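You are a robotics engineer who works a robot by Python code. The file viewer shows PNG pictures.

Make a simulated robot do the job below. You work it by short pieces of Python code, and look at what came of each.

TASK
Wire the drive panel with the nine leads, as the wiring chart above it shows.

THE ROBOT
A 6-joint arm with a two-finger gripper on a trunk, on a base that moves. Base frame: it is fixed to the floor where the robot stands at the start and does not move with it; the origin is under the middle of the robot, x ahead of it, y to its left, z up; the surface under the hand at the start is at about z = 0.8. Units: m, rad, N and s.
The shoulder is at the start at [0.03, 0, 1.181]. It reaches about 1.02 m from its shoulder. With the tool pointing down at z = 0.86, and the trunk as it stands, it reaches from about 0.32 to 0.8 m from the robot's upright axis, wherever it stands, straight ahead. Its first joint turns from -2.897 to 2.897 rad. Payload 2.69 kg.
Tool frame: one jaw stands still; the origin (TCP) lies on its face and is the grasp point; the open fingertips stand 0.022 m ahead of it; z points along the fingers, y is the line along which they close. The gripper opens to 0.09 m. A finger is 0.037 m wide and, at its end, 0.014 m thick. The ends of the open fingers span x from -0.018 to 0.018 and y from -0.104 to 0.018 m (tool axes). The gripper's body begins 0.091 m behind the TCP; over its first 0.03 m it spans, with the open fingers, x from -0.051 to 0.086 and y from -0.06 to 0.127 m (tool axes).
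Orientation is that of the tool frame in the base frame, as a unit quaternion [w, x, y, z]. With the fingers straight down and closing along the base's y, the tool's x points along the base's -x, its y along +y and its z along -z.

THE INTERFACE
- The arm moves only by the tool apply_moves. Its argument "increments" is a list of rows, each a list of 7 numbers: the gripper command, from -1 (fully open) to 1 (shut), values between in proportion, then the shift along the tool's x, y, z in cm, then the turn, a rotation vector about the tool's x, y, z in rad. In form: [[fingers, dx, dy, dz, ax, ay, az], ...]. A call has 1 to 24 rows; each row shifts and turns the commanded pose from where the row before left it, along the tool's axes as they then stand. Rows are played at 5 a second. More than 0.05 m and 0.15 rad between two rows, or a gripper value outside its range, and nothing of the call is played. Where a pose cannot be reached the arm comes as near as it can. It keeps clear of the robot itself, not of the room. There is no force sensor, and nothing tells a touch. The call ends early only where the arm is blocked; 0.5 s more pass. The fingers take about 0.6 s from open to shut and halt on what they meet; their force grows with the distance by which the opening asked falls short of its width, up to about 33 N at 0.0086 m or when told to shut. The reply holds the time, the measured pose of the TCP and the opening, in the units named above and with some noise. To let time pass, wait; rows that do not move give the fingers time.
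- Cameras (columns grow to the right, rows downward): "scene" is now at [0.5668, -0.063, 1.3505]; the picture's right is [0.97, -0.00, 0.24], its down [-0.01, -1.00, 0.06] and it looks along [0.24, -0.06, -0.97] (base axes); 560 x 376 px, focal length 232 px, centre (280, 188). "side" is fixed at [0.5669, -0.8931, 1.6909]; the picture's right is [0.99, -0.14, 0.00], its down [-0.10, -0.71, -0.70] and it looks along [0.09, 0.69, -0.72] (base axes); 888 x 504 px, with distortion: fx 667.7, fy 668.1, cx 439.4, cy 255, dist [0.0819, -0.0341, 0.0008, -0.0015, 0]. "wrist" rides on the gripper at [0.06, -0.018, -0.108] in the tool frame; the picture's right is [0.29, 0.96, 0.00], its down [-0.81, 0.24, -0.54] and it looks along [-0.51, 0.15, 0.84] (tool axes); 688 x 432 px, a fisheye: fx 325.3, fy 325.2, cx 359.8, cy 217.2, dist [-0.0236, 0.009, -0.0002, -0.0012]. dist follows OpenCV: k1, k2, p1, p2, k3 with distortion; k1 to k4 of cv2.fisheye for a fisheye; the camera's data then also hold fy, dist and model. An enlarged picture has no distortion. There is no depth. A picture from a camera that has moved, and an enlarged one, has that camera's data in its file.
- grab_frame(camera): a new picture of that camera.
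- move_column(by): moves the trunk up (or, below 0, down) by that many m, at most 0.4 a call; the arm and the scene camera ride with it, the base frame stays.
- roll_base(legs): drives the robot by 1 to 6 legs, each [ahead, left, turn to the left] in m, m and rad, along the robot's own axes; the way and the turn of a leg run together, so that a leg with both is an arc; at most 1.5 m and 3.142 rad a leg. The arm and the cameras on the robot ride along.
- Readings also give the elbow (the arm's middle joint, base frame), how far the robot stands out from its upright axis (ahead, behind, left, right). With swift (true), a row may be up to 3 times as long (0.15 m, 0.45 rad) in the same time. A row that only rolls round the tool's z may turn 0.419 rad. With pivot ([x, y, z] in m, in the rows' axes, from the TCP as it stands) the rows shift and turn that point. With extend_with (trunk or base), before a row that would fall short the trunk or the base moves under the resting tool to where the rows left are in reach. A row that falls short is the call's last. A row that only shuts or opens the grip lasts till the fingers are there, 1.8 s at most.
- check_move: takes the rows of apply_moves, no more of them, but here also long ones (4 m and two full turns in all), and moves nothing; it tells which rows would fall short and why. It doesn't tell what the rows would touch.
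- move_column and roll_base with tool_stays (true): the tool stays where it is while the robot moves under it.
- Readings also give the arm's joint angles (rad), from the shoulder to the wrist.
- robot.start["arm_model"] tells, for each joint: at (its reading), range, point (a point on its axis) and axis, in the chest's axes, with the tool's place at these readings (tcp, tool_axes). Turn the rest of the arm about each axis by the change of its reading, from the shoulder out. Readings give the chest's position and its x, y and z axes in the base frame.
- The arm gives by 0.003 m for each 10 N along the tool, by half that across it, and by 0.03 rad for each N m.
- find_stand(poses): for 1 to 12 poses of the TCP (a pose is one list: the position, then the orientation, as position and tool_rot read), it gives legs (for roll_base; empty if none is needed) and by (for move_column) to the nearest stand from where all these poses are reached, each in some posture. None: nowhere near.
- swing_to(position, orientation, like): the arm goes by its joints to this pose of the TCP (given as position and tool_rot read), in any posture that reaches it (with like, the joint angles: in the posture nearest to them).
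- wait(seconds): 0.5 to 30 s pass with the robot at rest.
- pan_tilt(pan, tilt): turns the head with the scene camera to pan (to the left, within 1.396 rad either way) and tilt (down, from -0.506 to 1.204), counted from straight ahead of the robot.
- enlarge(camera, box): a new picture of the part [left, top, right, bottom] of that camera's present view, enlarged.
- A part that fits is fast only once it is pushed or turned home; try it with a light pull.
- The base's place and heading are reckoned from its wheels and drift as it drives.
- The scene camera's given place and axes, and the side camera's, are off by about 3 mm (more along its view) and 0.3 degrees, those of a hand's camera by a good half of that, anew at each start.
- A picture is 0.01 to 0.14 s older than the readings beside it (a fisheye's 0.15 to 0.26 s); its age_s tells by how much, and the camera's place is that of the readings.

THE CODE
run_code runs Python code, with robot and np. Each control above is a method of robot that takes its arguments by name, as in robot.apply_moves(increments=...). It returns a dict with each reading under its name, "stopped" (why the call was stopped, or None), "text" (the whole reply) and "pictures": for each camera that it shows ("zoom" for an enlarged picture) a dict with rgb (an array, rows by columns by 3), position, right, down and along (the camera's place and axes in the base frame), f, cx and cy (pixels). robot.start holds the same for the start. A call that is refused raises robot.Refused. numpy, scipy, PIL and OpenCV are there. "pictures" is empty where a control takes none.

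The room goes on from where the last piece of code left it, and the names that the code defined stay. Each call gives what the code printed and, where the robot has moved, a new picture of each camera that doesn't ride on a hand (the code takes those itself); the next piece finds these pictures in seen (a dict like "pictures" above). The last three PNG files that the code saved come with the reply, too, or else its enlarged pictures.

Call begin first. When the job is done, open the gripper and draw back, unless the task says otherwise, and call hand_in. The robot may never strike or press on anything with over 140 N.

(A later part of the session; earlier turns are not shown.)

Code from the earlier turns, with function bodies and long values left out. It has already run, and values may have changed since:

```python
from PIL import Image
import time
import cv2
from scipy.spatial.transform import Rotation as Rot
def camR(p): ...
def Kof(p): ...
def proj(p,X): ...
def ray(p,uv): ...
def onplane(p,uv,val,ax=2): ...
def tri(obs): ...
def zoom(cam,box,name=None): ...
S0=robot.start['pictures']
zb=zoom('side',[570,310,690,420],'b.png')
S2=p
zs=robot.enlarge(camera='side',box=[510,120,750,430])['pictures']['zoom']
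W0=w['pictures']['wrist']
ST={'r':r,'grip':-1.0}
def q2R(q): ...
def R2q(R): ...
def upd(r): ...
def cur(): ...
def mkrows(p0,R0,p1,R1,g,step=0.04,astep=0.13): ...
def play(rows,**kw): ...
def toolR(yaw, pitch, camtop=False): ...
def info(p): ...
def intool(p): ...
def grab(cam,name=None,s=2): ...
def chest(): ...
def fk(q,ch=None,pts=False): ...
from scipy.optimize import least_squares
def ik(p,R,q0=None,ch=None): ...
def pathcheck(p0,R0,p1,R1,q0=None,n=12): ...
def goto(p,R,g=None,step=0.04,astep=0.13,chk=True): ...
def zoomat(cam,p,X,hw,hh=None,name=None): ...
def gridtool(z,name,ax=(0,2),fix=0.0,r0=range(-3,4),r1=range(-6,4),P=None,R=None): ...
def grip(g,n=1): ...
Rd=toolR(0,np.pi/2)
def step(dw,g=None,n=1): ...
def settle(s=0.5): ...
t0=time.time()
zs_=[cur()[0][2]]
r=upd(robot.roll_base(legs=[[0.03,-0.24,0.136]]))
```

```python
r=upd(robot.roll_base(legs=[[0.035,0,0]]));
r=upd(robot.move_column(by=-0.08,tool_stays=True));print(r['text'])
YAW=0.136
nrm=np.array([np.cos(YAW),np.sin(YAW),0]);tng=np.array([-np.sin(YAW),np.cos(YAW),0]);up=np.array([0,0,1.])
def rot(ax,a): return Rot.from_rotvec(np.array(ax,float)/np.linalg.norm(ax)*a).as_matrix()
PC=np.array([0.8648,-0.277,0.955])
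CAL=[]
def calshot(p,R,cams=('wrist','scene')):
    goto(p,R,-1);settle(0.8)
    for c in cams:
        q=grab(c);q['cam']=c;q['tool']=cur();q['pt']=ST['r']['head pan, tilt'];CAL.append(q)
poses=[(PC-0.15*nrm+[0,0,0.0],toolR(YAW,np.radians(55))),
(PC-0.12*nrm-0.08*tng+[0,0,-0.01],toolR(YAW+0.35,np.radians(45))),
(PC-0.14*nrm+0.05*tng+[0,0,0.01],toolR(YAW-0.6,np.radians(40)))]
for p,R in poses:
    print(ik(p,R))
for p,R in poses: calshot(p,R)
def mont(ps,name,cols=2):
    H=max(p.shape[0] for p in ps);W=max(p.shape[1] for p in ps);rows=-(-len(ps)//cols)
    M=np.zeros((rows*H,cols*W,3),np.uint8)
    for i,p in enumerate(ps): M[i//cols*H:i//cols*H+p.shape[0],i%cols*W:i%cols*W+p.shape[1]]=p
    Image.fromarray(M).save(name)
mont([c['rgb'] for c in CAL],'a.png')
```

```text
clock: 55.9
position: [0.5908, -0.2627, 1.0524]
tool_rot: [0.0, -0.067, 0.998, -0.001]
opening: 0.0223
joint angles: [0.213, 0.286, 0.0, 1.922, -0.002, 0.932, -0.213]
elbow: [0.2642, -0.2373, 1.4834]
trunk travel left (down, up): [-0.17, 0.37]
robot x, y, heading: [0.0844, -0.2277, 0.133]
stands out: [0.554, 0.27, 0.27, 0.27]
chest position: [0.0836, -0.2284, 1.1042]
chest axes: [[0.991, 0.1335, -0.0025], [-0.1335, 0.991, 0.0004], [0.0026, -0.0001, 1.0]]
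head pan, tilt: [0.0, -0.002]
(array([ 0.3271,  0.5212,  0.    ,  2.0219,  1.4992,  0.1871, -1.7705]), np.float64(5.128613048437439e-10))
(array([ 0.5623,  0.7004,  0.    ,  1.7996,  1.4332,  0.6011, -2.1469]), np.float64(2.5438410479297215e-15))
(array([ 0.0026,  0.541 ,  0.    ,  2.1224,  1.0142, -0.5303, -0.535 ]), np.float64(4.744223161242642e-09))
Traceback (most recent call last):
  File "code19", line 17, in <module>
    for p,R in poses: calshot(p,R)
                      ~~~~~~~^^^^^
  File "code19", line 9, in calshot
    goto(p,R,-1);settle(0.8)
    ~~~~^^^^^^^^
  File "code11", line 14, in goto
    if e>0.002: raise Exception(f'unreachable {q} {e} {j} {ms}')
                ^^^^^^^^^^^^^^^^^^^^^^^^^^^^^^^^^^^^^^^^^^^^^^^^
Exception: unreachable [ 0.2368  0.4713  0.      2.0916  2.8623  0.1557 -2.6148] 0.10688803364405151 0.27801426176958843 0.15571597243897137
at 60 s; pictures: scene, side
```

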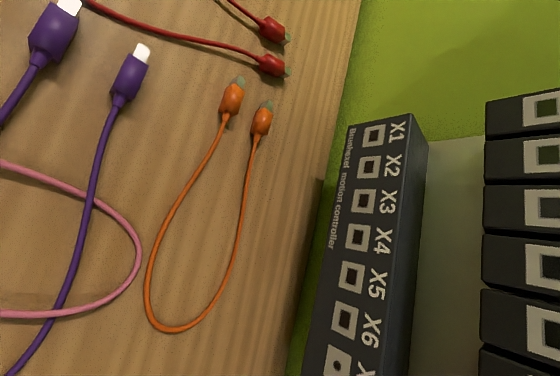

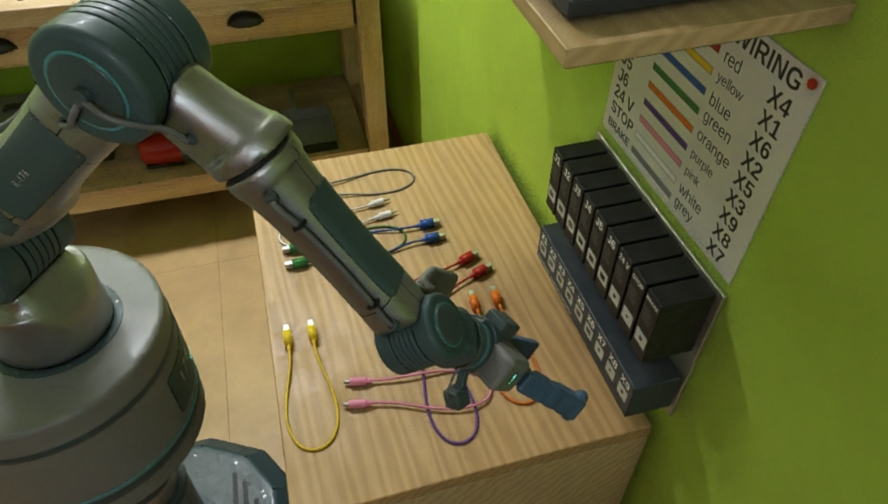

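```python
def pan(X):  # panel coords: depth (into wall +), along row (left +), z
    d=np.atleast_2d(X)-PC; return np.c_[d@nrm,d@tng,np.atleast_2d(X)[:,2]]
def onface(p,uv,dep=0.0):
    d=ray(p,uv);o=p['position'];return o+d*((dep-(o-PC)@nrm)/(d@nrm))
for nm,uv in dict(lowTR=(466,363),lowBR=(423,486),modBR=(498,239)).items(): print(nm,pan(onface(zb,uv)))
for nm,uv in dict(lowTL=(327,172),lowBL=(320,218),modTL=(348,46),modBL=(335,135),modTR=(512,281),modBR=(490,392)).items(): print(nm,pan(onface(zs,uv)))
print('back',pan(onplane(zs,(429,34),1.10)),pan(onplane(zs,(607,285),1.10)),pan(onplane(zs,(625,288),1.11)),pan(onplane(S0['side'],(487,133),0.8)))
print('shelf corner',tri([(S0['side'],(812,83)),(S2,(325,255))])[0])
for uv in [(363,72),(363,84),(385,84),(375,245),(418,255),(402,72)]: print(uv,pan(onface(S2,uv,0.075)),pan(onface(S2,uv,-0.05)))
for z in (1.40,1.43,1.46): print(pan(onplane(S0['side'],(564,66),z)),pan(onplane(S0['side'],(850,20),z)))
```

```text
lowTR [[-0.     -0.166   0.9356]]
lowBR [[-0.     -0.1671  0.8706]]
modBR [[ 0.     -0.1609  0.9895]]
lowTL [[0.     0.16   0.9352]]
lowBL [[-0.      0.1602  0.8686]]
modTL [[0.     0.156  1.0945]]
modBL [[0.     0.1549 0.9889]]
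modTR [[ 0.     -0.1443  1.1042]]
modBR [[ 0.     -0.1619  0.9934]]
back [[0.074  0.1463 1.1   ]] [[ 0.0662 -0.1629  1.1   ]] [[ 0.0693 -0.1756  1.11  ]] [[0.0616 0.609  0.8   ]]
shelf corner [ 0.9592 -0.4192  1.3681]
(363, 72) [[0.075  0.1552 1.3876]] [[-0.05    0.1764  1.3956]]
(363, 84) [[0.075  0.1434 1.3894]] [[-0.05    0.1697  1.3966]]
(385, 84) [[0.075  0.1439 1.4115]] [[-0.05    0.1701  1.4089]]
(375, 245) [[ 0.075  -0.0983  1.4445]] [[-0.05    0.0344  1.4274]]
(418, 255) [[ 0.075  -0.098   1.5064]] [[-0.05    0.0347  1.4621]]
(402, 72) [[0.075  0.1556 1.4251]] [[-0.05    0.1766  1.4166]]
[[-0.1437 -0.1131  1.4   ]] [[ 0.1273 -0.1138  1.4   ]]
[[-0.1679 -0.1602  1.43  ]] [[ 0.0751 -0.1608  1.43  ]]
[[-0.1922 -0.2074  1.46  ]] [[ 0.0229 -0.2079  1.46  ]]
at 60 s; pictures: none, as the robot has not moved
```

```python
def boxpts(lo,hi,n=(3,3,3)):
    return np.array([[x,y,z] for x in np.linspace(lo[0],hi[0],n[0]) for y in np.linspace(lo[1],hi[1],n[1]) for z in np.linspace(lo[2],hi[2],n[2])])
def headpos():
    pn,tl=ST['r']['head pan, tilt']
    a=np.array([np.sin(pn)*np.cos(tl),-np.sin(tl),np.cos(pn)*np.cos(tl)])
    return a
def handspheres(w=0.03):
    S=[];N=[]
    def add(P,r,nm):
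        for p in np.atleast_2d(P): S.append([*p,r]);N.append(nm)
    add(boxpts([-.018,0,-.09],[.018,.018,.022],(2,2,8)),0,'fixed')
    yc=-(w+0.007);zc=-0.083+np.sqrt(0.0926**2-(0.048+yc)**2)
    add([[x,yc,zc] for x in(-.0115,0,.0115)],0.007,'tip')
    for f in(.2,.4,.6,.8): add([[x,yc+(-0.056-yc)*f-0.004,zc+(-0.083-zc)*f] for x in(-.008,.008)],0.010,'mov')
    add(boxpts([-.03,-.06,-.14],[.03,.022,-.091],(2,4,3)),0,'body')
    add(boxpts([-.051,-.02,-.15],[-.03,.02,-.091],(2,3,3)),0,'dark')
    add([[0.068,-0.02,-0.118]],0.022,'wcam');add([[0.045,-0.015,-0.14]],0.015,'wcam')
    add([[0,0,-.16]],0.05,'ring');add([[0,0,-.2]],0.05,'ring');add([[0,0,-.238]],0.065,'wrist')
    pv=np.array([0,0.115,-0.165]);a=headpos()
    add([pv],0.016,'head');add([[0,.07,-.17]],0.014,'head')
    add([pv+a*d for d in(.035,.06)],0.027,'head');add([pv+a*.085],0.02,'head')
    return np.array(S),N
OBS={'table':([-0.47,-0.17,0.0],[0.075,0.62,0.8]),'wall':([0.075,-2,0],[1,2,3]),'low':([0,-0.165,0.869],[0.08,0.163,0.936]),
'mods':([0,-0.163,0.989],[0.08,0.163,1.099]),'plate':([0.066,-0.176,0.85],[0.08,0.176,1.115]),'shelf':([-0.18,-0.17,1.41],[0.08,1.2,1.7]),'brk':([-0.1,0.13,1.385],[0.08,0.18,1.45])}
OBS['table']=([-0.49,-0.25,0.0],[0.075,0.62,0.8])
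def sdbox(Q,lo,hi):
    c=(np.array(lo)+hi)/2;h=(np.array(hi)-lo)/2;d=np.abs(Q-c)-h
    return np.linalg.norm(np.maximum(d,0),axis=1)+np.minimum(d.max(1),0)
def clear(P,R,q=None,w=0.03,skip=(),full=False):
    S,N=handspheres(w);X=P+S[:,:3]@R.T;rad=S[:,3];N=list(N)
    if q is not None:
        J=fk(q,pts=True);A=np.array([J[4]+(J[5]-J[4])*f for f in np.linspace(0,.85,5)]+[J[3]])
        X=np.r_[X,A];rad=np.r_[rad,[0.05]*5,0.085];N+=['fore']*5+['elbow']
    Q=pan(X);out={}
    for k,(lo,hi) in OBS.items():
        d=sdbox(Q,lo,hi)-rad
        for i in np.argsort(d):
            if N[i] in skip: continue
            if d[i]>0.05 and out: break
            out.setdefault((N[i],k),round(float(d[i]),4))
    o=sorted(out.items(),key=lambda t:t[1])
    return o[:6] if full else o[0]
def ikbest(p,R,q0=None,branch=1):
    q0=np.array(ST['r']['joint angles'] if q0 is None else q0,float);best=None
    for j4,j6 in [(None,None)]+[(a,b) for a in(-1.8,0,1.8) for b in(-2,0,2)]:
        s=q0.copy()
        if j4 is not None: s[4]=j4;s[6]=b_=j6;s[5]=0.9*branch
        q,e=ik(p,R,s)
        if e<5e-4 and q[5]*branch>0.08:
            c=np.abs(q-q0).sum()
            if best is None or c<best[0]: best=(c,q)
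            if j4 is None and c<2: break
    return None if best is None else best[1]
def opening(g): return 0.045*(1-g)
def gw(w): return 1-w/0.045
def planJ(p,R,q1=None):
    q0=np.array(ST['r']['joint angles']);q1=ikbest(p,R) if q1 is None else q1
    if q1 is None: raise Exception('no IK')
    P0,R0=cur();F0,G0=fk(q0)
    n=max(2,int(np.abs(q1-q0).max()/0.03));L=[]
    for i in range(n+1):
        f=i/n;q=q0+(q1-q0)*f;P,Q=fk(q)
        L.append((P+(P0-F0)*(1-f),Rot.from_rotvec(Rot.from_matrix(R0@G0.T).as_rotvec()*(1-f)).as_matrix()@Q,q))
    return L
def rowsof(L,g,step=0.04,astep=0.13):
    K=[L[0]]
    for i in range(1,len(L)):
        nx=L[min(i+1,len(L)-1)]
        if i==len(L)-1 or np.linalg.norm(nx[0]-K[-1][0])>step or Rot.from_matrix(K[-1][1].T@nx[1]).magnitude()>astep or np.abs(nx[2]-K[-1][2]).max()>0.2: K.append(L[i])
    rows=[]
    for a,b in zip(K[:-1],K[1:]): rows+=mkrows(a[0],a[1],b[0],b[1],g,step*1.1,astep*1.1)
    return rows
def gotoJ(p,R,g=None,minc=0.02,step=0.04,astep=0.13,q1=None):
    g=ST['grip'] if g is None else g
    L=planJ(np.array(p,float),R,q1)
    cs=[clear(P,Q,q,max(opening(g),ST['r']['opening'])) for P,Q,q in L[::2]+L[-1:]]
    c=min(cs,key=lambda t:t[1])
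    if c[1]<min(minc,cs[0][1]-0.002): raise Exception(f'clearance {c}')
    ST['grip']=g
    return play(rowsof(L,g,step,astep))
def calshot(p,R,cams=('wrist','scene')):
    gotoJ(p,R,-1);settle(0.8)
    print(np.round(cur()[0]-p,4),ST['r']['joint angles'])
    for c in cams:
        q=grab(c);q['cam']=c;q['tool']=cur();q['pt']=ST['r']['head pan, tilt'];CAL.append(q)
print(ST['r']['joint angles'])
def sideR(theta,lean,left=True):
    # plug axis = nrm; theta: angle between fingers and plug axis; lean: hand raised above the horizontal
    s=-tng if left else tng
    b=s*np.cos(lean)-up*np.sin(lean)
    z=nrm*np.cos(theta)+b*np.sin(theta);x=-nrm*np.sin(theta)+b*np.cos(theta)
    return np.c_[x,np.cross(z,x),z]
poses=[(PC-0.10*nrm+0.02*tng+[0,0,0.03],sideR(np.radians(70),np.radians(30))),
(PC-0.07*nrm-0.04*tng+[0,0,0.0],sideR(np.radians(50),np.radians(50))),
(PC-0.08*nrm-0.0*tng+[0,0,0.0],sideR(np.radians(80),np.radians(90))),
(PC-0.10*nrm-0.0*tng+[0,0,0.02],sideR(np.radians(60),np.radians(35),False))]
for p,R in poses:
    q=ikbest(p,R);print(q,clear(p,R,q,0.09))
```

```text
[0.565, 0.684, 0.0, 1.82, 1.445, 0.6, -2.162]
[-0.1105  0.7529  0.      1.7506 -1.4801  1.0157  1.0293] (('head', 'table'), 0.1028)
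[ 0.1438  0.6943  0.      1.8896 -2.2055  0.5114  1.6701] (('fixed', 'low'), 0.0422)
[ 0.2406  0.7575  0.      1.4262  0.058   0.7886 -0.2801] (('dark', 'mods'), 0.0456)
[ 0.5521  0.8481  0.      1.5549  1.2414  1.1563 -1.0838] (('tip', 'table'), 0.0874)
at 60 s; pictures: none, as the robot has not moved
```

```python
t0=time.time()
calshot(*poses[3])
r=upd(robot.pan_tilt(pan=-0.7,tilt=0.0))
calshot(*poses[2]);calshot(*poses[1]);calshot(*poses[0])
mont([c['rgb'] for c in CAL if c['cam']=='wrist'],'a.png');mont([c['rgb'] for c in CAL if c['cam']=='scene'],'b.png');print(time.time()-t0)
```

```text
[-0.0006  0.002   0.0001] [0.552, 0.834, 0.0, 1.567, 1.241, 1.154, -1.082]
[ 0.0006 -0.001   0.0021] [0.248, 0.742, 0.0, 1.44, 0.07, 0.785, -0.293]
[ 0.0013  0.     -0.0009] [0.145, 0.688, 0.0, 1.897, -2.215, 0.515, 1.674]
[-0.0004 -0.0011  0.0008] [-0.105, 0.735, 0.0, 1.77, -1.485, 1.007, 1.037]
Traceback (most recent call last):
  File "code22", line 5, in <module>
    mont([c['rgb'] for c in CAL if c['cam']=='wrist'],'a.png');mont([c['rgb'] for c in CAL if c['cam']=='scene'],'b.png');print(time.time()-t0)
    ^^^^
NameError: name 'mont' is not defined
at 75 s; pictures: scene, side
```

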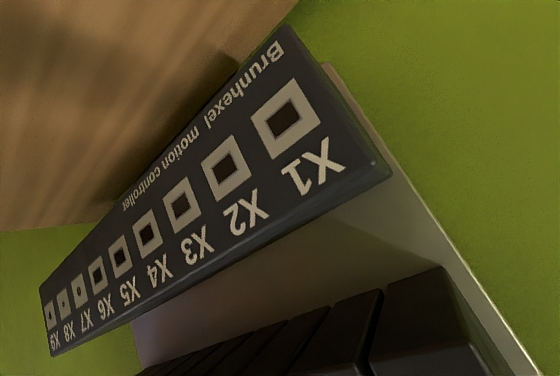

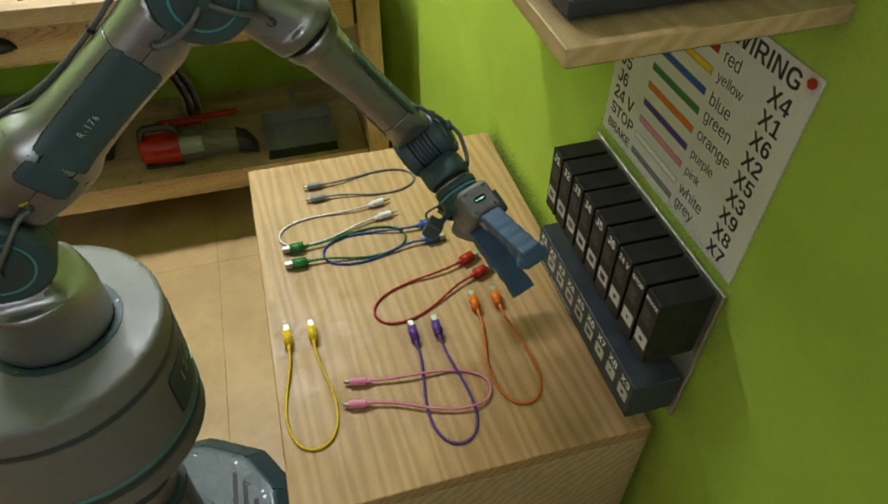

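```python
def mont(ps,name,cols=2):
    H=max(p.shape[0] for p in ps);W=max(p.shape[1] for p in ps);rows=-(-len(ps)//cols)
    M=np.zeros((rows*H,cols*W,3),np.uint8)
    for i,p in enumerate(ps): M[i//cols*H:i//cols*H+p.shape[0],i%cols*W:i%cols*W+p.shape[1]]=p
    Image.fromarray(M).save(name)
NAMES=['J1','J2','J3','J4','J5','J6','24V','STOP','BRAKE']+['X%d'%i for i in range(1,10)]
ZU,ZL=1.0155,0.8965
def sock(k):
    i=NAMES.index(k);X=PC+tng*(4-i%9)*0.036;X[2]=ZU if i<9 else ZL;return X
def rectify(p,C,hw=0.02,res=0.0002,ax=None):
    a,b=ax or (-tng,-up)
    n=int(round(hw/res));g=np.arange(-n,n+1)*res;U,V=np.meshgrid(g,g)
    X=C+U.reshape(-1,1)*a+V.reshape(-1,1)*b
    uv=proj(p,X).astype(np.float32).reshape(2*n+1,2*n+1,2)
    H,W=p['rgb'].shape[:2];ok=(uv[...,0]>1)&(uv[...,0]<W-2)&(uv[...,1]>1)&(uv[...,1]<H-2)
    if ((C-p['position'])@camR(p)[2])<0.01: ok[:]=False
    return cv2.remap(p['rgb'],uv[...,0]-PXO,uv[...,1]-PXO,cv2.INTER_CUBIC),ok,g
PXO=0.5
def findplate(p,C,it=2):
    C=C.copy()
    for _ in range(it):
        im,ok,g=rectify(p,C,0.022,0.0002)
        n=len(g)//2
        if not ok[n-62:n+62,n-62:n+62].all(): return None
        gr=im.astype(float).mean(2);lo,hi=np.percentile(gr[n-75:n+75,n-75:n+75],[15,85])
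        m=((gr>(lo+hi)/2)&ok).astype(np.uint8)
        m=cv2.morphologyEx(m,cv2.MORPH_OPEN,np.ones((7,7),np.uint8))
        cs,_=cv2.findContours(m,cv2.RETR_EXTERNAL,cv2.CHAIN_APPROX_NONE)
        cs=[c for c in cs if cv2.pointPolygonTest(c,(n,n),False)>0]
        if not cs: return None
        c=cs[0];M=cv2.moments(c);x,y,w_,h_=cv2.boundingRect(c)
        cx,cy=M['m10']/M['m00'],M['m01']/M['m00']
        C=C-tng*(cx-n)*0.0002-up*(cy-n)*0.0002
    if not(105<w_<135 and 102<h_<135 and M['m00']>0.88*w_*h_): return None
    return proj(p,C)[0],(w_*.2,h_*.2),M['m00']*.04
def detect(p):
    D={}
    for k in NAMES:
        f=findplate(p,sock(k))
        if f: D[k]=f[0]
    return D
def over(p,D):
    im=p['rgb'].copy()
    for k in NAMES:
        u=proj(p,sock(k))[0]
        if np.abs(u).max()<2000: cv2.circle(im,tuple(int(x) for x in u),2,(0,255,255),-1)
        if k in D: cv2.circle(im,tuple(int(x) for x in D[k]),4,(255,0,0),1)
    return im
for c in CAL: c['D']=detect(c);print(c['cam'],len(c['D']))
mont([over(c,c['D']) for c in CAL if c['cam']=='wrist'],'a.png');mont([over(c,c['D']) for c in CAL if c['cam']=='scene'],'b.png')
```

```text
wrist 10
scene 5
wrist 10
scene 6
wrist 11
scene 7
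wrist 6
scene 5
wrist 11
scene 5
wrist 8
scene 9
at 75 s; pictures: a.png, b.png
```

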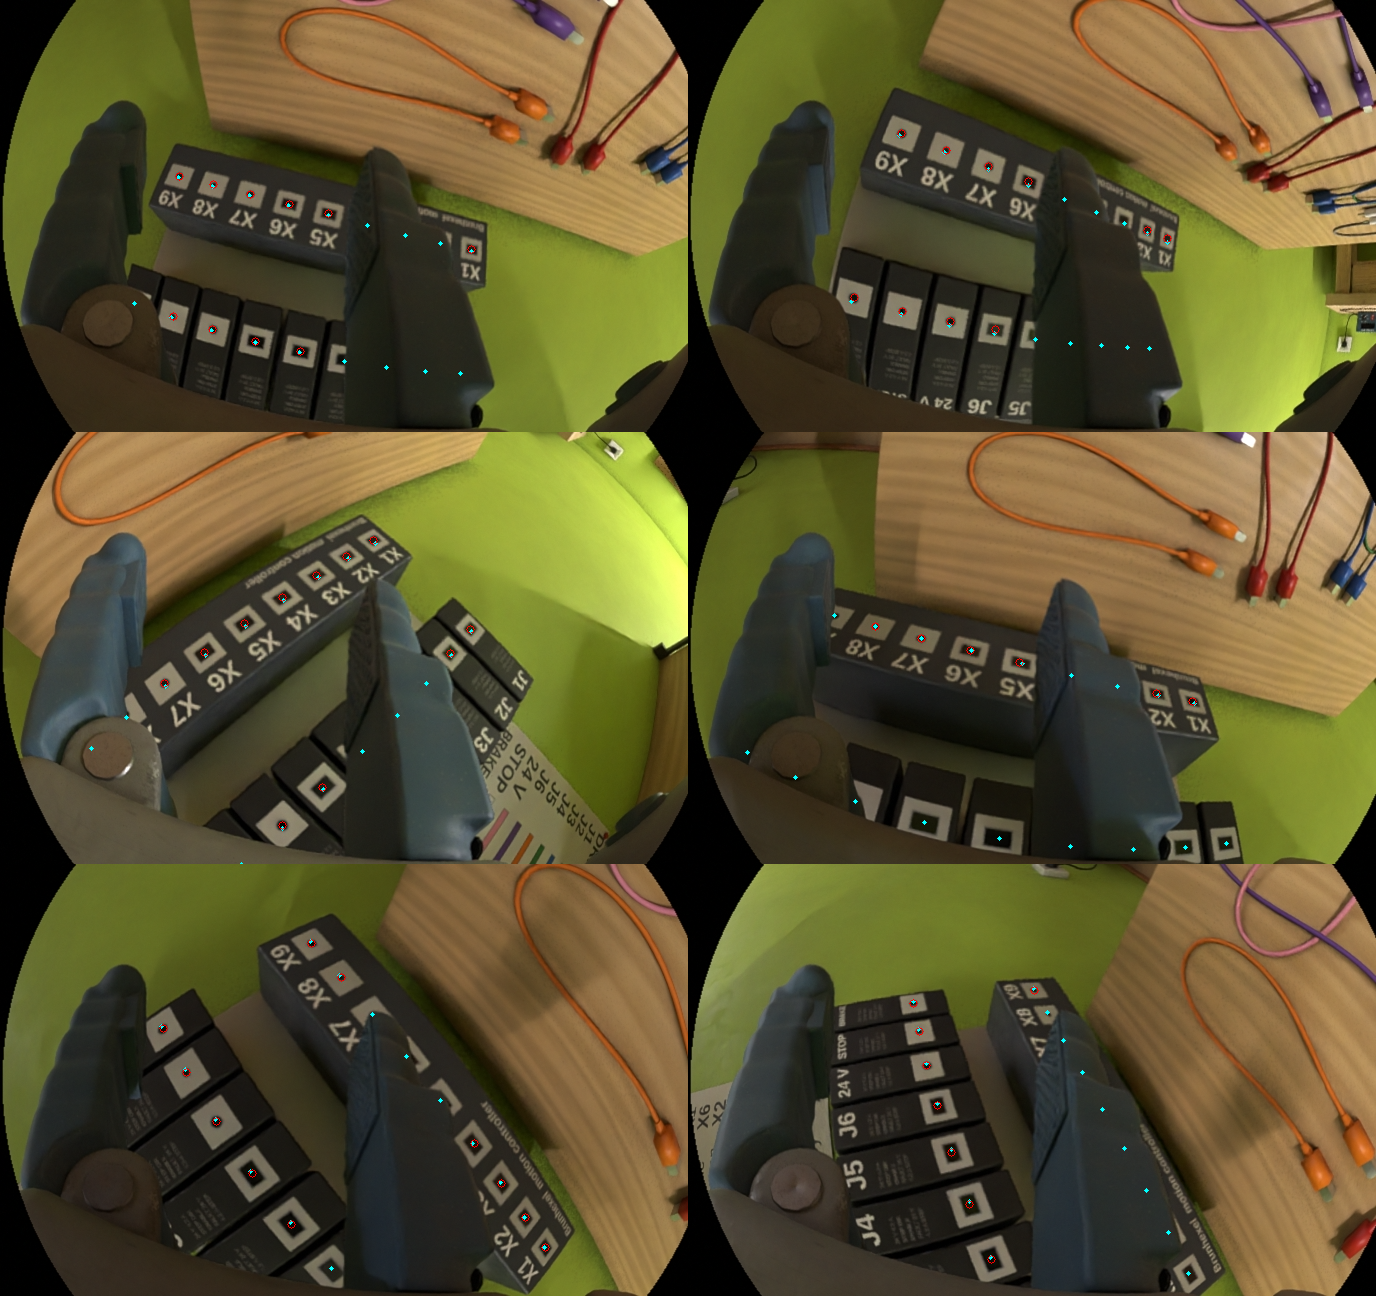

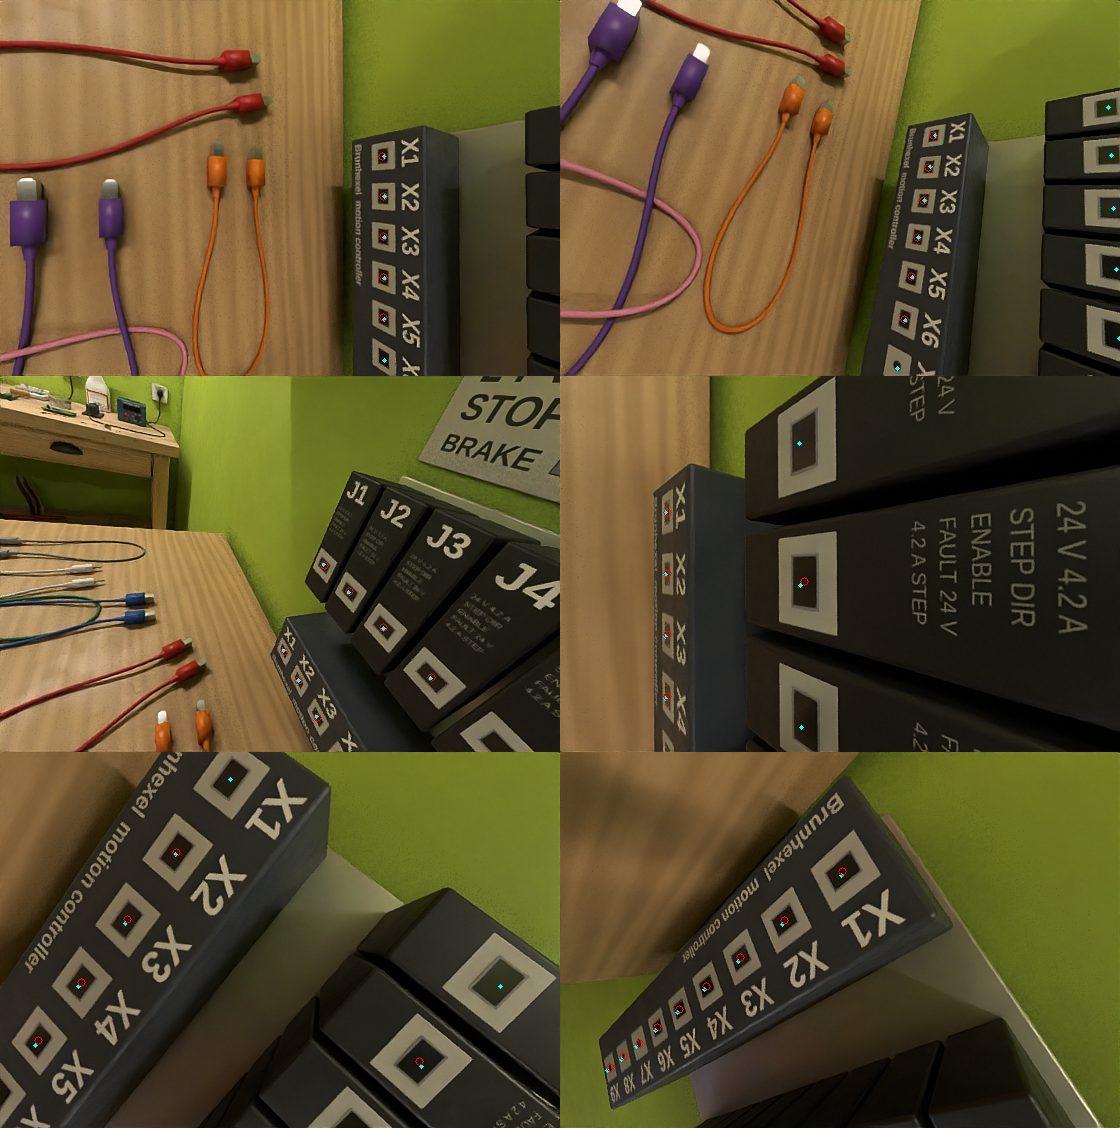

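```python
zs['cam']='side';zs['D']=detect(zs);print(len(zs['D']))
COR={'wrist':np.zeros(6),'scene':np.zeros(6),'side':np.zeros(6)}
def corrected(p,c):
    M=camR(p);q=dict(p);q['position']=p['position']+M.T@c[:3]
    M2=(M.T@Rot.from_rotvec(c[3:]).as_matrix()).T;q['right'],q['down'],q['along']=M2;return q
def sockp(k,x):
    i=NAMES.index(k);t=np.array([-np.sin(x[2]),np.cos(x[2]),0]);X=np.array([x[0],x[1],0])+t*(4-i%9)*x[5];X[2]=x[3] if i<9 else x[4];return X
def res(x,verbose=False):
    out=[]
    for c in CAL+[zs]:
        j={'wrist':6,'scene':12,'side':18}[c['cam']];q=corrected(c,x[j:j+6])
        ks=list(c['D']);X=np.array([sockp(k,x) for k in ks]);e=proj(q,X)-np.array([c['D'][k] for k in ks])
        mm=e*np.linalg.norm(X-q['position'],axis=1)[:,None]/q['f']*1000
        if verbose: print(c['cam'],np.round(mm.mean(0),2),np.round(mm.std(0),2))
        out.append(mm.ravel()/0.2)
    for j,s in((6,0.6),(12,1),(18,1)): out.append(x[j:j+3]/(0.003*s));out.append(x[j+3:j+6]/(0.005*s))
    return np.concatenate(out)
x0=np.r_[PC[0],PC[1],YAW,ZU,ZL,0.036,np.zeros(18)]
s=least_squares(res,x0,loss='soft_l1',x_scale=0.001);xs=s.x;print(xs[:6]);print(xs[6:].reshape(3,6));res(xs,True);
print(np.sqrt(np.diag(np.linalg.inv(s.jac.T@s.jac)))*1000)
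```

```text
18
[ 0.8669 -0.2752  0.1393  1.0145  0.8947  0.0358]
[[ 0.0005 -0.0004  0.0025 -0.0065  0.      0.0009]
 [-0.0006 -0.0001  0.0006  0.0018  0.0043  0.0004]
 [ 0.0034 -0.0002  0.0073 -0.0009 -0.0012 -0.0011]]
wrist [ 0.31 -0.13] [0.1  0.08]
scene [ 0.08 -0.27] [0.02 0.32]
wrist [-0.33  0.8 ] [0.37 0.37]
scene [ 0.11 -0.11] [0.05 0.38]
wrist [-0.13  0.14] [0.13 0.06]
scene [-0.26  0.34] [0.19 0.28]
wrist [1.21 0.25] [0.33 0.11]
scene [-0.29  0.  ] [0.16 0.18]
wrist [ 0.02 -0.88] [0.21 0.37]
scene [-0.08 -0.31] [0.09 0.16]
wrist [-0.22 -0.2 ] [0.08 0.15]
scene [0.21 0.06] [0.11 0.05]
side [-0.  0.] [0.04 0.07]
[0.1809 0.0777 0.729  0.0875 0.0922 0.0384 0.2578 0.3228 0.2492 1.1649 0.922  0.6032 0.1982 0.1866 0.1431 0.7491 0.8531 0.4012 1.0167 0.9091 1.0914 0.8115
 0.8959 0.8836]
at 75 s; pictures: none, as the robot has not moved
```

```python
def res2(x,verbose=False):
    out=[]
    for c in CAL+[zs]:
        j={'wrist':6,'scene':12,'side':18}[c['cam']];q=corrected(c,x[j:j+6])
        if c['cam']=='wrist': q['f']=q['f']*(1+x[24]);q['fy']=q['fy']*(1+x[25]);q['cx']+=x[26]*300;q['cy']+=x[27]*300
        ks=list(c['D']);X=np.array([sockp(k,x) for k in ks]);e=proj(q,X)-np.array([c['D'][k] for k in ks])
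        mm=e*np.linalg.norm(X-q['position'],axis=1)[:,None]/q['f']*1000
        if verbose: print(c['cam'],np.round(mm.mean(0),2),np.round(mm.std(0),2))
        out.append(mm.ravel()/0.2)
    for j,s in((6,0.6),(12,1),(18,1)): out.append(x[j:j+3]/(0.003*s));out.append(x[j+3:j+6]/(0.005*s))
    return np.concatenate(out)
s2=least_squares(res2,np.r_[xs,0,0,0,0],x_scale=0.001);print(s2.x[:6],s2.x[6:24].reshape(3,6),s2.x[24:]);res2(s2.x,True)
for c in CAL:
    P,R=c['tool'];print(c['cam'],R.T@(c['position']-P),camR(c)[2]@R,c['age_s'])
p,R=poses[1]
r=gotoJ(p,R);print(r['position'],r['clock'])
for i in range(6): r=settle();print(r['position'],r['tool_rot'],r['clock'])
```

```text
[ 0.8671 -0.2752  0.1403  1.0144  0.8947  0.0358] [[ 0.001  -0.0011  0.002  -0.0069 -0.0022 -0.0002]
 [-0.0007 -0.      0.0008  0.0019  0.0051  0.0003]
 [ 0.0042  0.0003  0.0079 -0.0006 -0.0018 -0.0021]] [ 0.0022  0.0035 -0.0006 -0.0024]
wrist [ 0.28 -0.24] [0.12 0.08]
scene [ 0.19 -0.25] [0.03 0.33]
wrist [-0.41  0.73] [0.38 0.29]
scene [ 0.18 -0.07] [0.09 0.39]
wrist [-0.22  0.08] [0.12 0.14]
scene [-0.22  0.41] [0.14 0.3 ]
wrist [1.09 0.46] [0.3  0.12]
scene [-0.37  0.02] [0.21 0.14]
wrist [-0.12 -0.7 ] [0.3  0.25]
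scene [-0.1  -0.33] [0.08 0.13]
wrist [-0.26 -0.17] [0.14 0.22]
scene [0.23 0.09] [0.09 0.06]
side [0. 0.] [0.04 0.08]
wrist [ 0.0604 -0.0178 -0.1086] [-0.5146  0.1544  0.8434] 0.206
scene [-0.0002  0.1149 -0.0738] [-0.0016  0.002   1.    ] 0.048
wrist [ 0.0602 -0.0181 -0.1062] [-0.5106  0.155   0.8457] 0.223
scene [-0.0004  0.1149 -0.0724] [0.0016 0.0014 1.    ] 0.031
wrist [ 0.0588 -0.0174 -0.108 ] [-0.5129  0.1545  0.8444] 0.217
scene [-0.0019  0.1157 -0.0727] [-0.0007 -0.0001  1.    ] 0.025
wrist [ 0.06   -0.0195 -0.1081] [-0.5154  0.1568  0.8425] 0.218
scene [-0.0583  0.1146 -0.0944] [-0.6443  0.0028  0.7648] 0.026
wrist [ 0.0596 -0.0171 -0.1086] [-0.5138  0.1553  0.8437] 0.232
scene [-0.0583  0.1153 -0.094 ] [-0.6439  0.0005  0.7651] 0.04
wrist [ 0.0606 -0.0171 -0.1077] [-0.5133  0.1538  0.8443] 0.208
scene [-0.057   0.1153 -0.0932] [-0.6438  0.0009  0.7652] 0.05
[0.8014, -0.3283, 0.9539] 76.0
[0.8014, -0.3285, 0.954] [0.339, -0.178, 0.873, -0.302] 76.5
[0.8015, -0.3284, 0.954] [0.339, -0.178, 0.873, -0.302] 77.0
[0.8015, -0.3284, 0.954] [0.339, -0.178, 0.873, -0.302] 77.5
[0.8014, -0.3284, 0.954] [0.339, -0.178, 0.873, -0.302] 78.0
[0.8015, -0.3284, 0.954] [0.339, -0.178, 0.873, -0.302] 78.6
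[0.8015, -0.3284, 0.954] [0.339, -0.178, 0.873, -0.302] 79.1
at 79 s; pictures: scene, side
```

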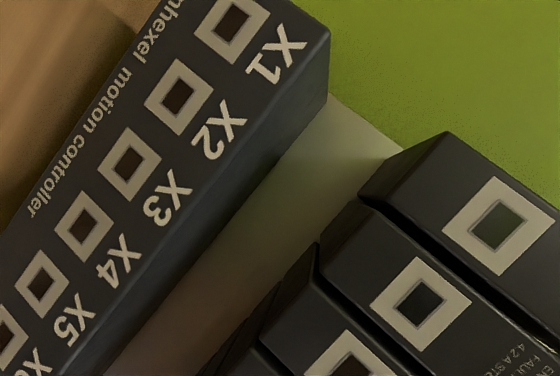

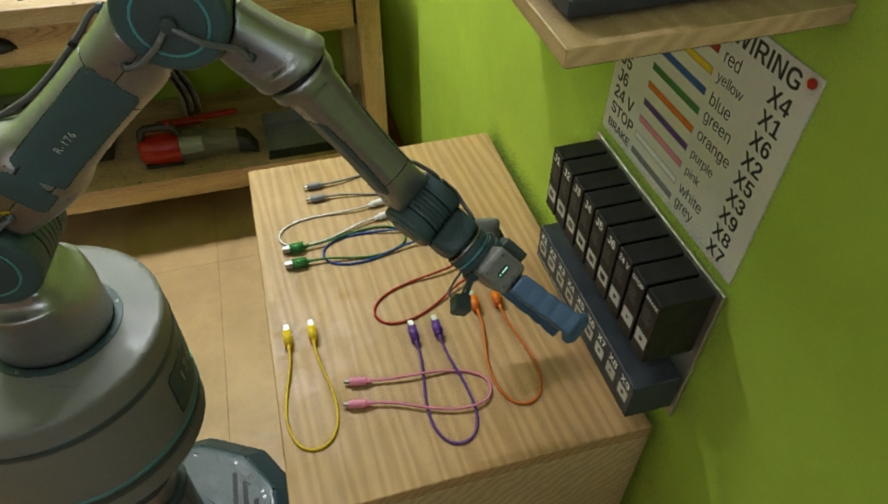

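```python
WP=np.array([0.06,-0.018,-0.108]);WM=np.mean([camR(c)@c['tool'][1] for c in CAL if c['cam']=='wrist'],0);u,s_,vt=np.linalg.svd(WM);WM=u@vt
for c in CAL:
    if c['cam']=='scene': print(c['pt'])
def nominal(c,tool=None):
    P,R=tool or c['tool'];q=dict(c)
    if c['cam']=='wrist': pos,M=WP,WM
    else:
        same=[d for d in CAL if d['cam']=='scene' and abs(d['pt'][0]-c['pt'][0])<0.01]
        pos=np.mean([d['tool'][1].T@(d['position']-d['tool'][0]) for d in same],0);M=np.mean([camR(d)@d['tool'][1] for d in same],0)
    q['position']=P+R@pos;q['right'],q['down'],q['along']=M@R.T;return q
CAL0=CAL
CALN=[nominal(c) for c in CAL0];CAL=CALN
s3=least_squares(res,xs,x_scale=0.001);print(s3.x[:6],s3.x[6:].reshape(3,6));res(s3.x,True);CAL=CAL0
```

```text
[0.0, -0.002]
[0.0, -0.002]
[0.0, -0.002]
[-0.7, -0.002]
[-0.7, -0.002]
[-0.7, -0.002]
[ 0.866  -0.2746  0.1407  1.0147  0.8946  0.0359] [[ 0.002   0.0006  0.0013 -0.002  -0.0013  0.0015]
 [ 0.0001 -0.001   0.0004  0.0008 -0.002  -0.0012]
 [ 0.0028 -0.0001  0.0051 -0.0005 -0.0022 -0.0024]]
wrist [0.02 0.43] [0.22 0.09]
scene [0.29 0.17] [0.1  0.31]
wrist [ 0.04 -1.03] [0.21 0.16]
scene [-0.61 -0.22] [0.22 0.29]
wrist [-0.15  0.42] [0.23 0.32]
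scene [0.17 0.11] [0.33 0.32]
wrist [0.14 0.17] [0.26 0.11]
scene [-0.11 -0.16] [0.11 0.36]
wrist [0.19 0.35] [0.18 0.12]
scene [ 1.   -0.43] [0.43 0.6 ]
wrist [-0.2  -0.42] [0.06 0.08]
scene [-0.47  0.32] [0.49 0.23]
side [0. 0.] [0.04 0.07]
at 79 s; pictures: none, as the robot has not moved
```

```python
def res3(x,verbose=False):
    out=[]
    for i,c in enumerate(CAL+[zs]):
        j={'wrist':6,'scene':12,'side':18}[c['cam']]
        if c['cam']!='side':
            d=x[24+6*(i//2):30+6*(i//2)];P,R=c['tool'];P=P+d[:3];R=Rot.from_rotvec(d[3:]).as_matrix()@R
            cn=CALN[i];pos=c['tool'][1].T@(cn['position']-c['tool'][0]);M=camR(cn)@c['tool'][1]
            q=dict(c);q['position']=P+R@pos;q['right'],q['down'],q['along']=M@R.T
            if c['cam']=='scene' and c['pt'][0]<-0.1: j=60
            out.append((c['position']-q['position'])/0.0005);out.append(Rot.from_matrix(camR(c).T@camR(q)).as_rotvec()/0.002)
        else: q=c
        q=corrected(q,x[j:j+6])
        ks=list(c['D']);X=np.array([sockp(k,x) for k in ks]);e=proj(q,X)-np.array([c['D'][k] for k in ks])
        mm=e*np.linalg.norm(X-q['position'],axis=1)[:,None]/q['f']*1000
        if verbose: print(c['cam'],np.round(mm.mean(0),2),np.round(mm.std(0),2))
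        out.append(mm.ravel()/0.1)
    for j,s in((6,0.6),(12,1),(18,1),(60,1)): out.append(x[j:j+3]/(0.003*s));out.append(x[j+3:j+6]/(0.005*s))
    out.append((x[60:66]-x[12:18])/np.r_[[.0005]*3,[.002]*3])
    d=x[24:60].reshape(6,6);out.append(d[:,:3].ravel()/0.0005);out.append(d[:,3:].ravel()/0.002)
    return np.concatenate(out)
s4=least_squares(res3,np.r_[xs,np.zeros(42)],x_scale=0.001);x4=s4.x;print(x4[:6]);print(x4[6:].reshape(-1,6));res3(x4,True)
print((np.sqrt(np.diag(np.linalg.inv(s4.jac.T@s4.jac)))*1000)[:24])
```

```text
[ 0.8665 -0.275   0.1395  1.0147  0.8948  0.0359]
[[ 0.0014  0.0001  0.0018 -0.0042 -0.0015  0.001 ]
 [-0.001   0.0001  0.001   0.0035  0.0052  0.0002]
 [ 0.0031  0.0001  0.0061 -0.0004 -0.0015 -0.0016]
 [-0.0004  0.      0.0004  0.001  -0.0013  0.0001]
 [ 0.0004 -0.0001 -0.0009  0.0005  0.0012  0.    ]
 [ 0.0009 -0.0001  0.0004 -0.0011 -0.0004  0.0002]
 [ 0.0001 -0.0001  0.0003  0.0025 -0.0006  0.0014]
 [-0.      0.0006 -0.0004  0.0007 -0.0029 -0.0016]
 [-0.0004 -0.0005 -0.     -0.0016  0.0013 -0.0005]
 [-0.0003 -0.0003  0.0001  0.0012  0.0045  0.0004]]
wrist [ 0.02 -0.02] [0.08 0.05]
scene [0.03 0.02] [0.05 0.06]
wrist [-0.07 -0.09] [0.22 0.19]
scene [ 0.13 -0.12] [0.09 0.07]
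wrist [0.03 0.11] [0.09 0.15]
scene [-0.13  0.1 ] [0.09 0.14]
wrist [-0.07  0.1 ] [0.27 0.11]
scene [-0.1  -0.03] [0.07 0.26]
wrist [-0.02 -0.07] [0.17 0.14]
scene [ 0.1  -0.04] [0.08 0.1 ]
wrist [0.06 0.01] [0.07 0.07]
scene [0.   0.05] [0.03 0.06]
side [0. 0.] [0.04 0.07]
[0.4477 0.2309 0.8325 0.2215 0.2575 0.0684 0.2699 0.2883 0.4631 0.7053 0.7948 0.5787 0.4074 0.3282 0.3294 0.7876 0.946  0.8055 0.7895 0.4894 1.8152 0.382
 0.6799 0.6851]
at 79 s; pictures: none, as the robot has not moved
```

```python
PC=np.array([x4[0],x4[1],0.955]);YAW=x4[2];ZU,ZL=1.0147,0.8947
nrm=np.array([np.cos(YAW),np.sin(YAW),0]);tng=np.array([-np.sin(YAW),np.cos(YAW),0])
COR={'wrist':x4[6:12],'scene':(x4[12:18]+x4[60:66])/2,'side':x4[18:24]}
def fix(p,cam):
    q=corrected(p,COR[cam]);q['cam']=cam;q['tool']=cur()
    if cam=='wrist':
        P,R=cur();n=dict(p);n['position']=P+R@WP;n['right'],n['down'],n['along']=WM@R.T;n=corrected(n,COR[cam])
        for k in('position','right','down','along'): q[k]=(q[k]+n[k])/2
    return q
def grab(cam,name=None,s=2):
    p=fix(robot.grab_frame(camera=cam)['pictures'][cam],cam)
    if name: Image.fromarray(p['rgb']).resize((p['rgb'].shape[1]*s,p['rgb'].shape[0]*s),Image.LANCZOS).save(name)
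    return p
def zoom(cam,box,name=None):
    p=fix(robot.enlarge(camera=cam,box=[int(round(b)) for b in box])['pictures']['zoom'],cam)
    if name: Image.fromarray(p['rgb']).save(name)
    return p
SIDE=corrected(S0['side'],COR['side'])
def camnow(cam):
    # camera model without taking a picture
    if cam=='side': return SIDE
    P,R=cur()
    if cam=='wrist':
        n=dict(W0);n['position']=P+R@WP;n['right'],n['down'],n['along']=WM@R.T;return corrected(n,COR[cam])
    pn,tl=ST['r']['head pan, tilt'];Rh=rot([0,1,0],pn)@rot([1,0,0],tl)
    n=dict(S0['scene']);pos=np.array([0,0.115,-0.1627])+rot([0,1,0],pn)@(np.array([0,0,-0.0105])+rot([1,0,0],tl)@np.array([0,0,0.1]))
    n['position']=P+R@pos;n['right'],n['down'],n['along']=(R@Rh@np.diag([-1,-1,1])).T;return n
def look(cam,X,half=0.03,name=None):
    p=camnow(cam);uv=proj(p,X)[0];H,W=p['rgb'].shape[:2]
    hh=max(half*p['f']/np.linalg.norm(X-p['position']),H/12);hw=hh*W/H
    hw=min(hw,W/2);hh=min(hh,H/2)
    cx=np.clip(uv[0],hw,W-hw);cy=np.clip(uv[1],hh,H-hh)
    return zoom(cam,[cx-hw,cy-hh,cx+hw,cy+hh],name)
def ring(x,r,n=16): a=np.arange(n)*2*np.pi/n;return np.c_[np.full(n,x),r*np.cos(a),r*np.sin(a)]
def rect(x,w,h): return np.array([[x,a*w/2,b*h/2] for a,b in((1,1),(1,-1),(-1,-1),(-1,1))])
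# plug frame: origin at the centre of the body's front face, x to the nose, y thin, z wide
DIM={'sq':dict(L=.027,W=.012,H=.016,l=.012,w=.008,h=.0117),'pink':dict(L=.026,W=.014,l=.0095,w=.0055),'grey':dict(L=.026,W=.014,l=.0095,w=.0055),'white':dict(L=.026,W=.012,l=.014,w=.0035)}
def dims(col): return DIM.get(col,DIM['sq'])
def parts(d):
    if 'H' in d:
        body=np.r_[rect(0,d['W'],d['H']),rect(-d['L'],d['W'],d['H'])];met=np.r_[rect(0,d['w'],d['h']),rect(d['l']-.002,d['w'],d['h']),rect(d['l'],d['w']-.004,d['h']-.004)]
    else:
        body=np.r_[ring(0,d['W']/2),ring(-d['L'],d['W']/2)];met=np.r_[ring(0,d['w']/2),ring(d['l']-d['w']*.3,d['w']/2),ring(d['l'],d['w']*.25)]
    boot=np.r_[ring(-d['L'],.0036,8),ring(-d['L']-.009,.0026,8)]
    return body,boot,met
HUE={'red':0,'orange':12,'yellow':24,'green':58,'blue':108,'purple':135,'pink':172}
def colprob(rgb,col):
    h,s,v=[x.astype(np.float32) for x in cv2.split(cv2.cvtColor(cv2.GaussianBlur(rgb,(0,0),0.7),cv2.COLOR_RGB2HSV))]
    sg=lambda x:1/(1+np.exp(-np.clip(x,-30,30)))
    if col in('white','grey'): return sg((85-s)/8)*(sg((v-100)/10) if col=='white' else sg((v-35)/8))
    dh=np.abs((h-HUE[col]+90)%180-90)
    tol,smin={'red':(7,150),'orange':(5.5,200),'yellow':(7,205),'green':(22,90),'blue':(18,110),'purple':(22,60),'pink':(14,60)}[col]
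    return sg((tol-dh)/1.0)*sg((s-smin)/8)
def hullsd(uv,G):
    Hh=cv2.convexHull(uv.astype(np.float32))[:,0].astype(float);E=np.roll(Hh,-1,0)-Hh;n=np.c_[E[:,1],-E[:,0]];n/=np.linalg.norm(n,axis=1)[:,None]+1e-9
    if ((Hh.mean(0)-Hh[0])@n[0])>0: n=-n
    return (G@n.T-(Hh*n).sum(1)).max(1)
def prep(p,col,X,R,d,margin=0.008,N=70):
    b,bt,m=parts(d);uv=proj(p,X+np.r_[b,bt]@R.T);mg=margin*p['f']/np.linalg.norm(X-p['position'])
    H,W=p['rgb'].shape[:2];lo=np.maximum(uv.min(0)-mg,1);hi=np.minimum(uv.max(0)+mg,[W-1,H-1]);st=max(0.5,(hi-lo).max()/N)
    U,V=np.meshgrid(np.arange(lo[0],hi[0],st),np.arange(lo[1],hi[1],st))
    pr=cv2.GaussianBlur(colprob(p['rgb'],col),(0,0),max(st*0.4,0.3))
    y=cv2.remap(pr,(U-.5).astype(np.float32),(V-.5).astype(np.float32),cv2.INTER_LINEAR).ravel()
    return np.c_[U.ravel(),V.ravel()],y,st
def sil(p,G,X,R,d,st):
    b,bt,m=parts(d);cab=np.r_[ring(-d['L']-.009,.002,6),ring(-d['L']-.02,.002,6)]
    sd=np.minimum(np.minimum(hullsd(proj(p,X+b@R.T),G),hullsd(proj(p,X+bt@R.T),G)),hullsd(proj(p,X+cab@R.T),G))
    sm=hullsd(proj(p,X+m@R.T),G)
    o=1/(1+np.exp(np.clip(sd/(0.5*st),-30,30)))
    if (p['position']-X)@R[:,0]>0: o=o/(1+np.exp(np.clip(-sm/(0.5*st),-30,30)))
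    return o
def plugR(yaw,roll=0,pitch=0): return rot(up,yaw)@rot([0,1,0],pitch)@rot([1,0,0],roll)
def fitplug(ps,col,X,yaw,roll=0,pitch=0,free='xyY',d=None,its=2):
    d=dict(d or dims(col));v=dict(x=X[0],y=X[1],z=X[2],Y=yaw,r=roll,p=pitch,L=d['L'],W=d['W'],H=d.get('H',0))
    def un(x):
        u=dict(v);u.update(zip(free,x));dd=dict(d);dd.update({k:u[k] for k in 'LWH' if k in d})
        return np.array([u['x'],u['y'],u['z']]),plugR(u['Y'],u['r'],u['p']),dd,u
    x=np.array([v[k] for k in free]);sc=np.array([0.05 if k in 'Yrp' else 0.001 for k in free])
    for it in range(its):
        X,R,dd,u=un(x);D=[prep(p,col,X,R,dd,0.012 if it==0 else 0.004) for p in ps];x0=x.copy()
        def f(dx):
            X,R,dd,u=un(x0+dx*sc);return np.concatenate([sil(p,G,X,R,dd,st*(3 if it==0 else 1))-y for p,(G,y,st) in zip(ps,D)])
        s=least_squares(f,np.zeros(len(x)),diff_step=None,jac=lambda dx:np.array([(f(dx+e*.05)-f(dx-e*.05))/.1 for e in np.eye(len(dx))]).T,max_nfev=25);x=x0+s.x*sc
    X,R,dd,u=un(x);u['rms']=float(np.sqrt(np.mean(s.fun**2)));return X,R,dd,u
def drawplug(p,X,R,d,im=None,c=(0,255,255)):
    im=p['rgb'].copy() if im is None else im
    for q in parts(d):
        Hh=cv2.convexHull(proj(p,X+q@R.T).astype(np.float32));cv2.polylines(im,[((Hh-.5)*16).astype(np.int32)],True,c,1,cv2.LINE_AA,4)
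    return im
Rd=toolR(YAW,np.pi/2)
gotoJ([0.70,-0.27,0.95],Rd,0.3);r=upd(robot.pan_tilt(pan=0,tilt=0.0));gotoJ([0.725,-0.27,0.88],Rd);settle()
Xo=np.array([0.735,-0.150,0.808])
V=[look('scene',Xo,0.035),look('side',Xo,0.03)]
mont([v['rgb'] for v in V],'a.png')
print(camnow('scene')['position'],V[0]['position'])
```

```text
[ 0.7085 -0.1536  0.9513] [ 0.7078 -0.1542  0.9513]
at 86 s; pictures: scene, side, a.png
```

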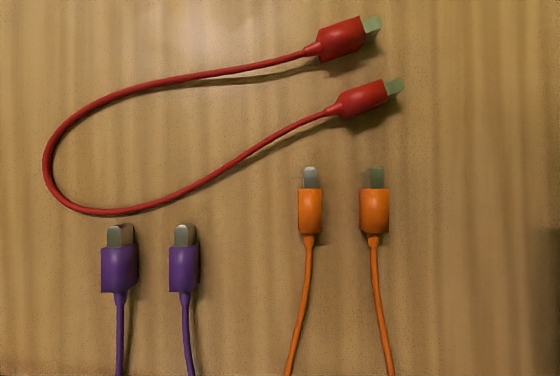

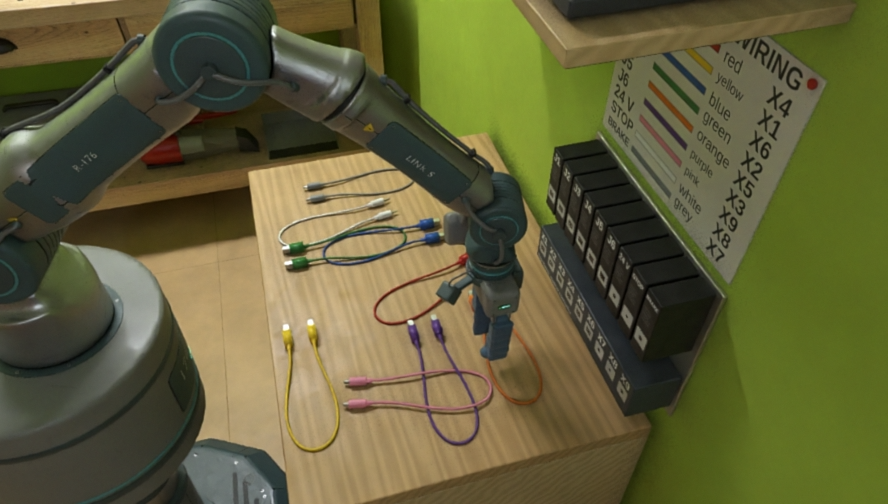

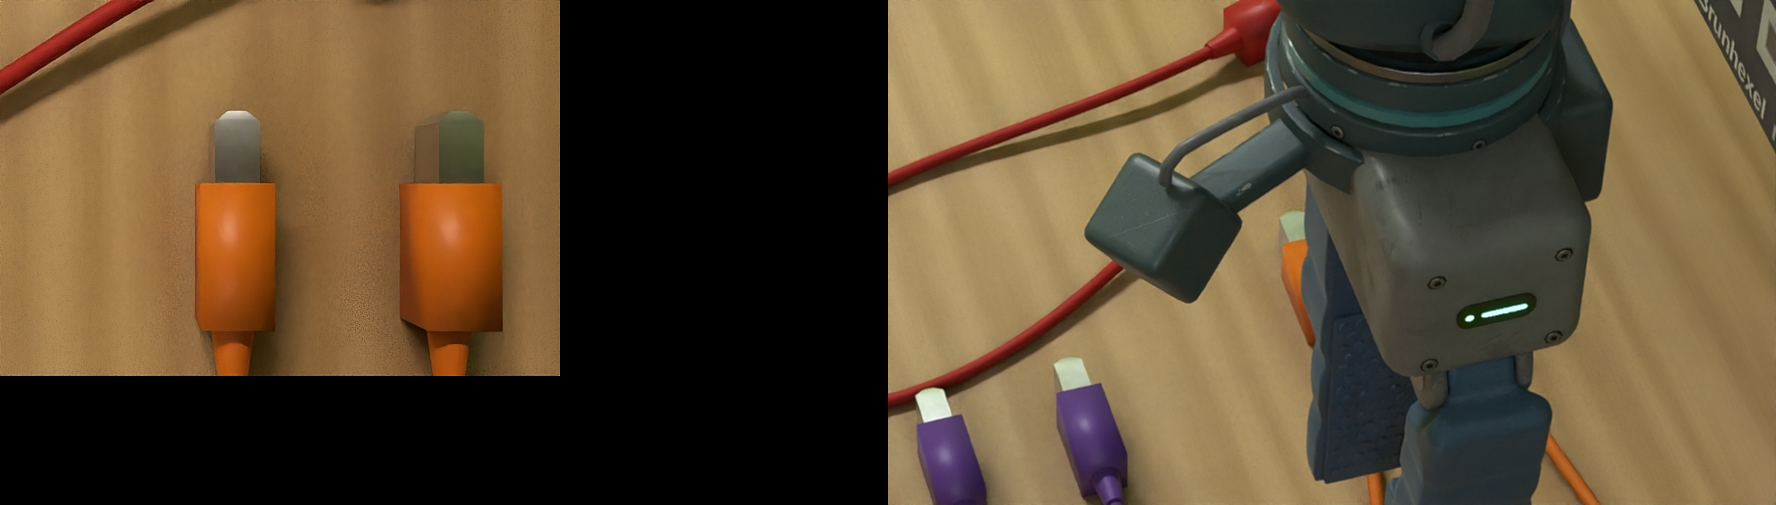

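```python
Hs=fix(seen['scene'],'scene')
Xp=onplane(Hs,(184,248),0.816);Xp[2]=0.808
Vp=[look('scene',Xp+[-0.015,-0.01,0],0.035),V[1]]
ims=[v['rgb'].copy() for v in Vp]
for uv in [(184,248),(116,249)]:
    X=onplane(Hs,uv,0.816);X[2]=0.808
    X,R,d,u=fitplug(Vp,'purple',X,YAW+np.pi/2,free='xyzYLWHr',its=3);print({k:round(x,4) for k,x in u.items()})
    for v,im in zip(Vp,ims): drawplug(v,X,R,d,im)
mont(ims,'a.png')
ims=[]
for col,uv,yaw in [('pink',(349,405),YAW+np.pi),('white',(392,215),YAW+0.3),('grey',(309,201),YAW+np.pi+.1)]:
    X=onplane(SIDE,uv,0.807);z=look('side',X,0.02)
    X,R,d,u=fitplug([z],col,X,yaw,free='xyYLW',its=3);print(col,{k:round(x,4) for k,x in u.items()});ims.append(cv2.resize(drawplug(z,X,R,d)[150:350,280:600],None,fx=2,fy=2))
mont(ims,'b.png')
```

```text
{'x': np.float64(0.6555), 'y': np.float64(-0.1954), 'z': np.float64(0.8115), 'Y': np.float64(1.7202), 'r': np.float64(0.0719), 'p': 0, 'L': np.float64(0.0264), 'W': np.float64(0.0121), 'H': np.float64(0.0073), 'rms': 0.169}
{'x': np.float64(0.6162), 'y': np.float64(-0.2011), 'z': np.float64(0.8119), 'Y': np.float64(1.7293), 'r': np.float64(0.0925), 'p': 0, 'L': np.float64(0.0258), 'W': np.float64(0.0124), 'H': np.float64(0.0061), 'rms': 0.1566}
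pink {'x': np.float64(0.5085), 'y': np.float64(-0.3318), 'z': np.float64(0.807), 'Y': np.float64(3.078), 'r': 0, 'p': 0, 'L': np.float64(0.0258), 'W': np.float64(0.0129), 'H': 0, 'rms': 0.0811}
white {'x': np.float64(0.6053), 'y': np.float64(0.0873), 'z': np.float64(0.807), 'Y': np.float64(0.312), 'r': 0, 'p': 0, 'L': np.float64(0.0261), 'W': np.float64(0.0123), 'H': 0, 'rms': 0.0946}
grey {'x': np.float64(0.4451), 'y': np.float64(0.1488), 'z': np.float64(0.807), 'Y': np.float64(3.2603), 'r': 0, 'p': 0, 'L': np.float64(0.0315), 'W': np.float64(0.0125), 'H': 0, 'rms': 0.1916}
at 86 s; pictures: a.png, b.png
```

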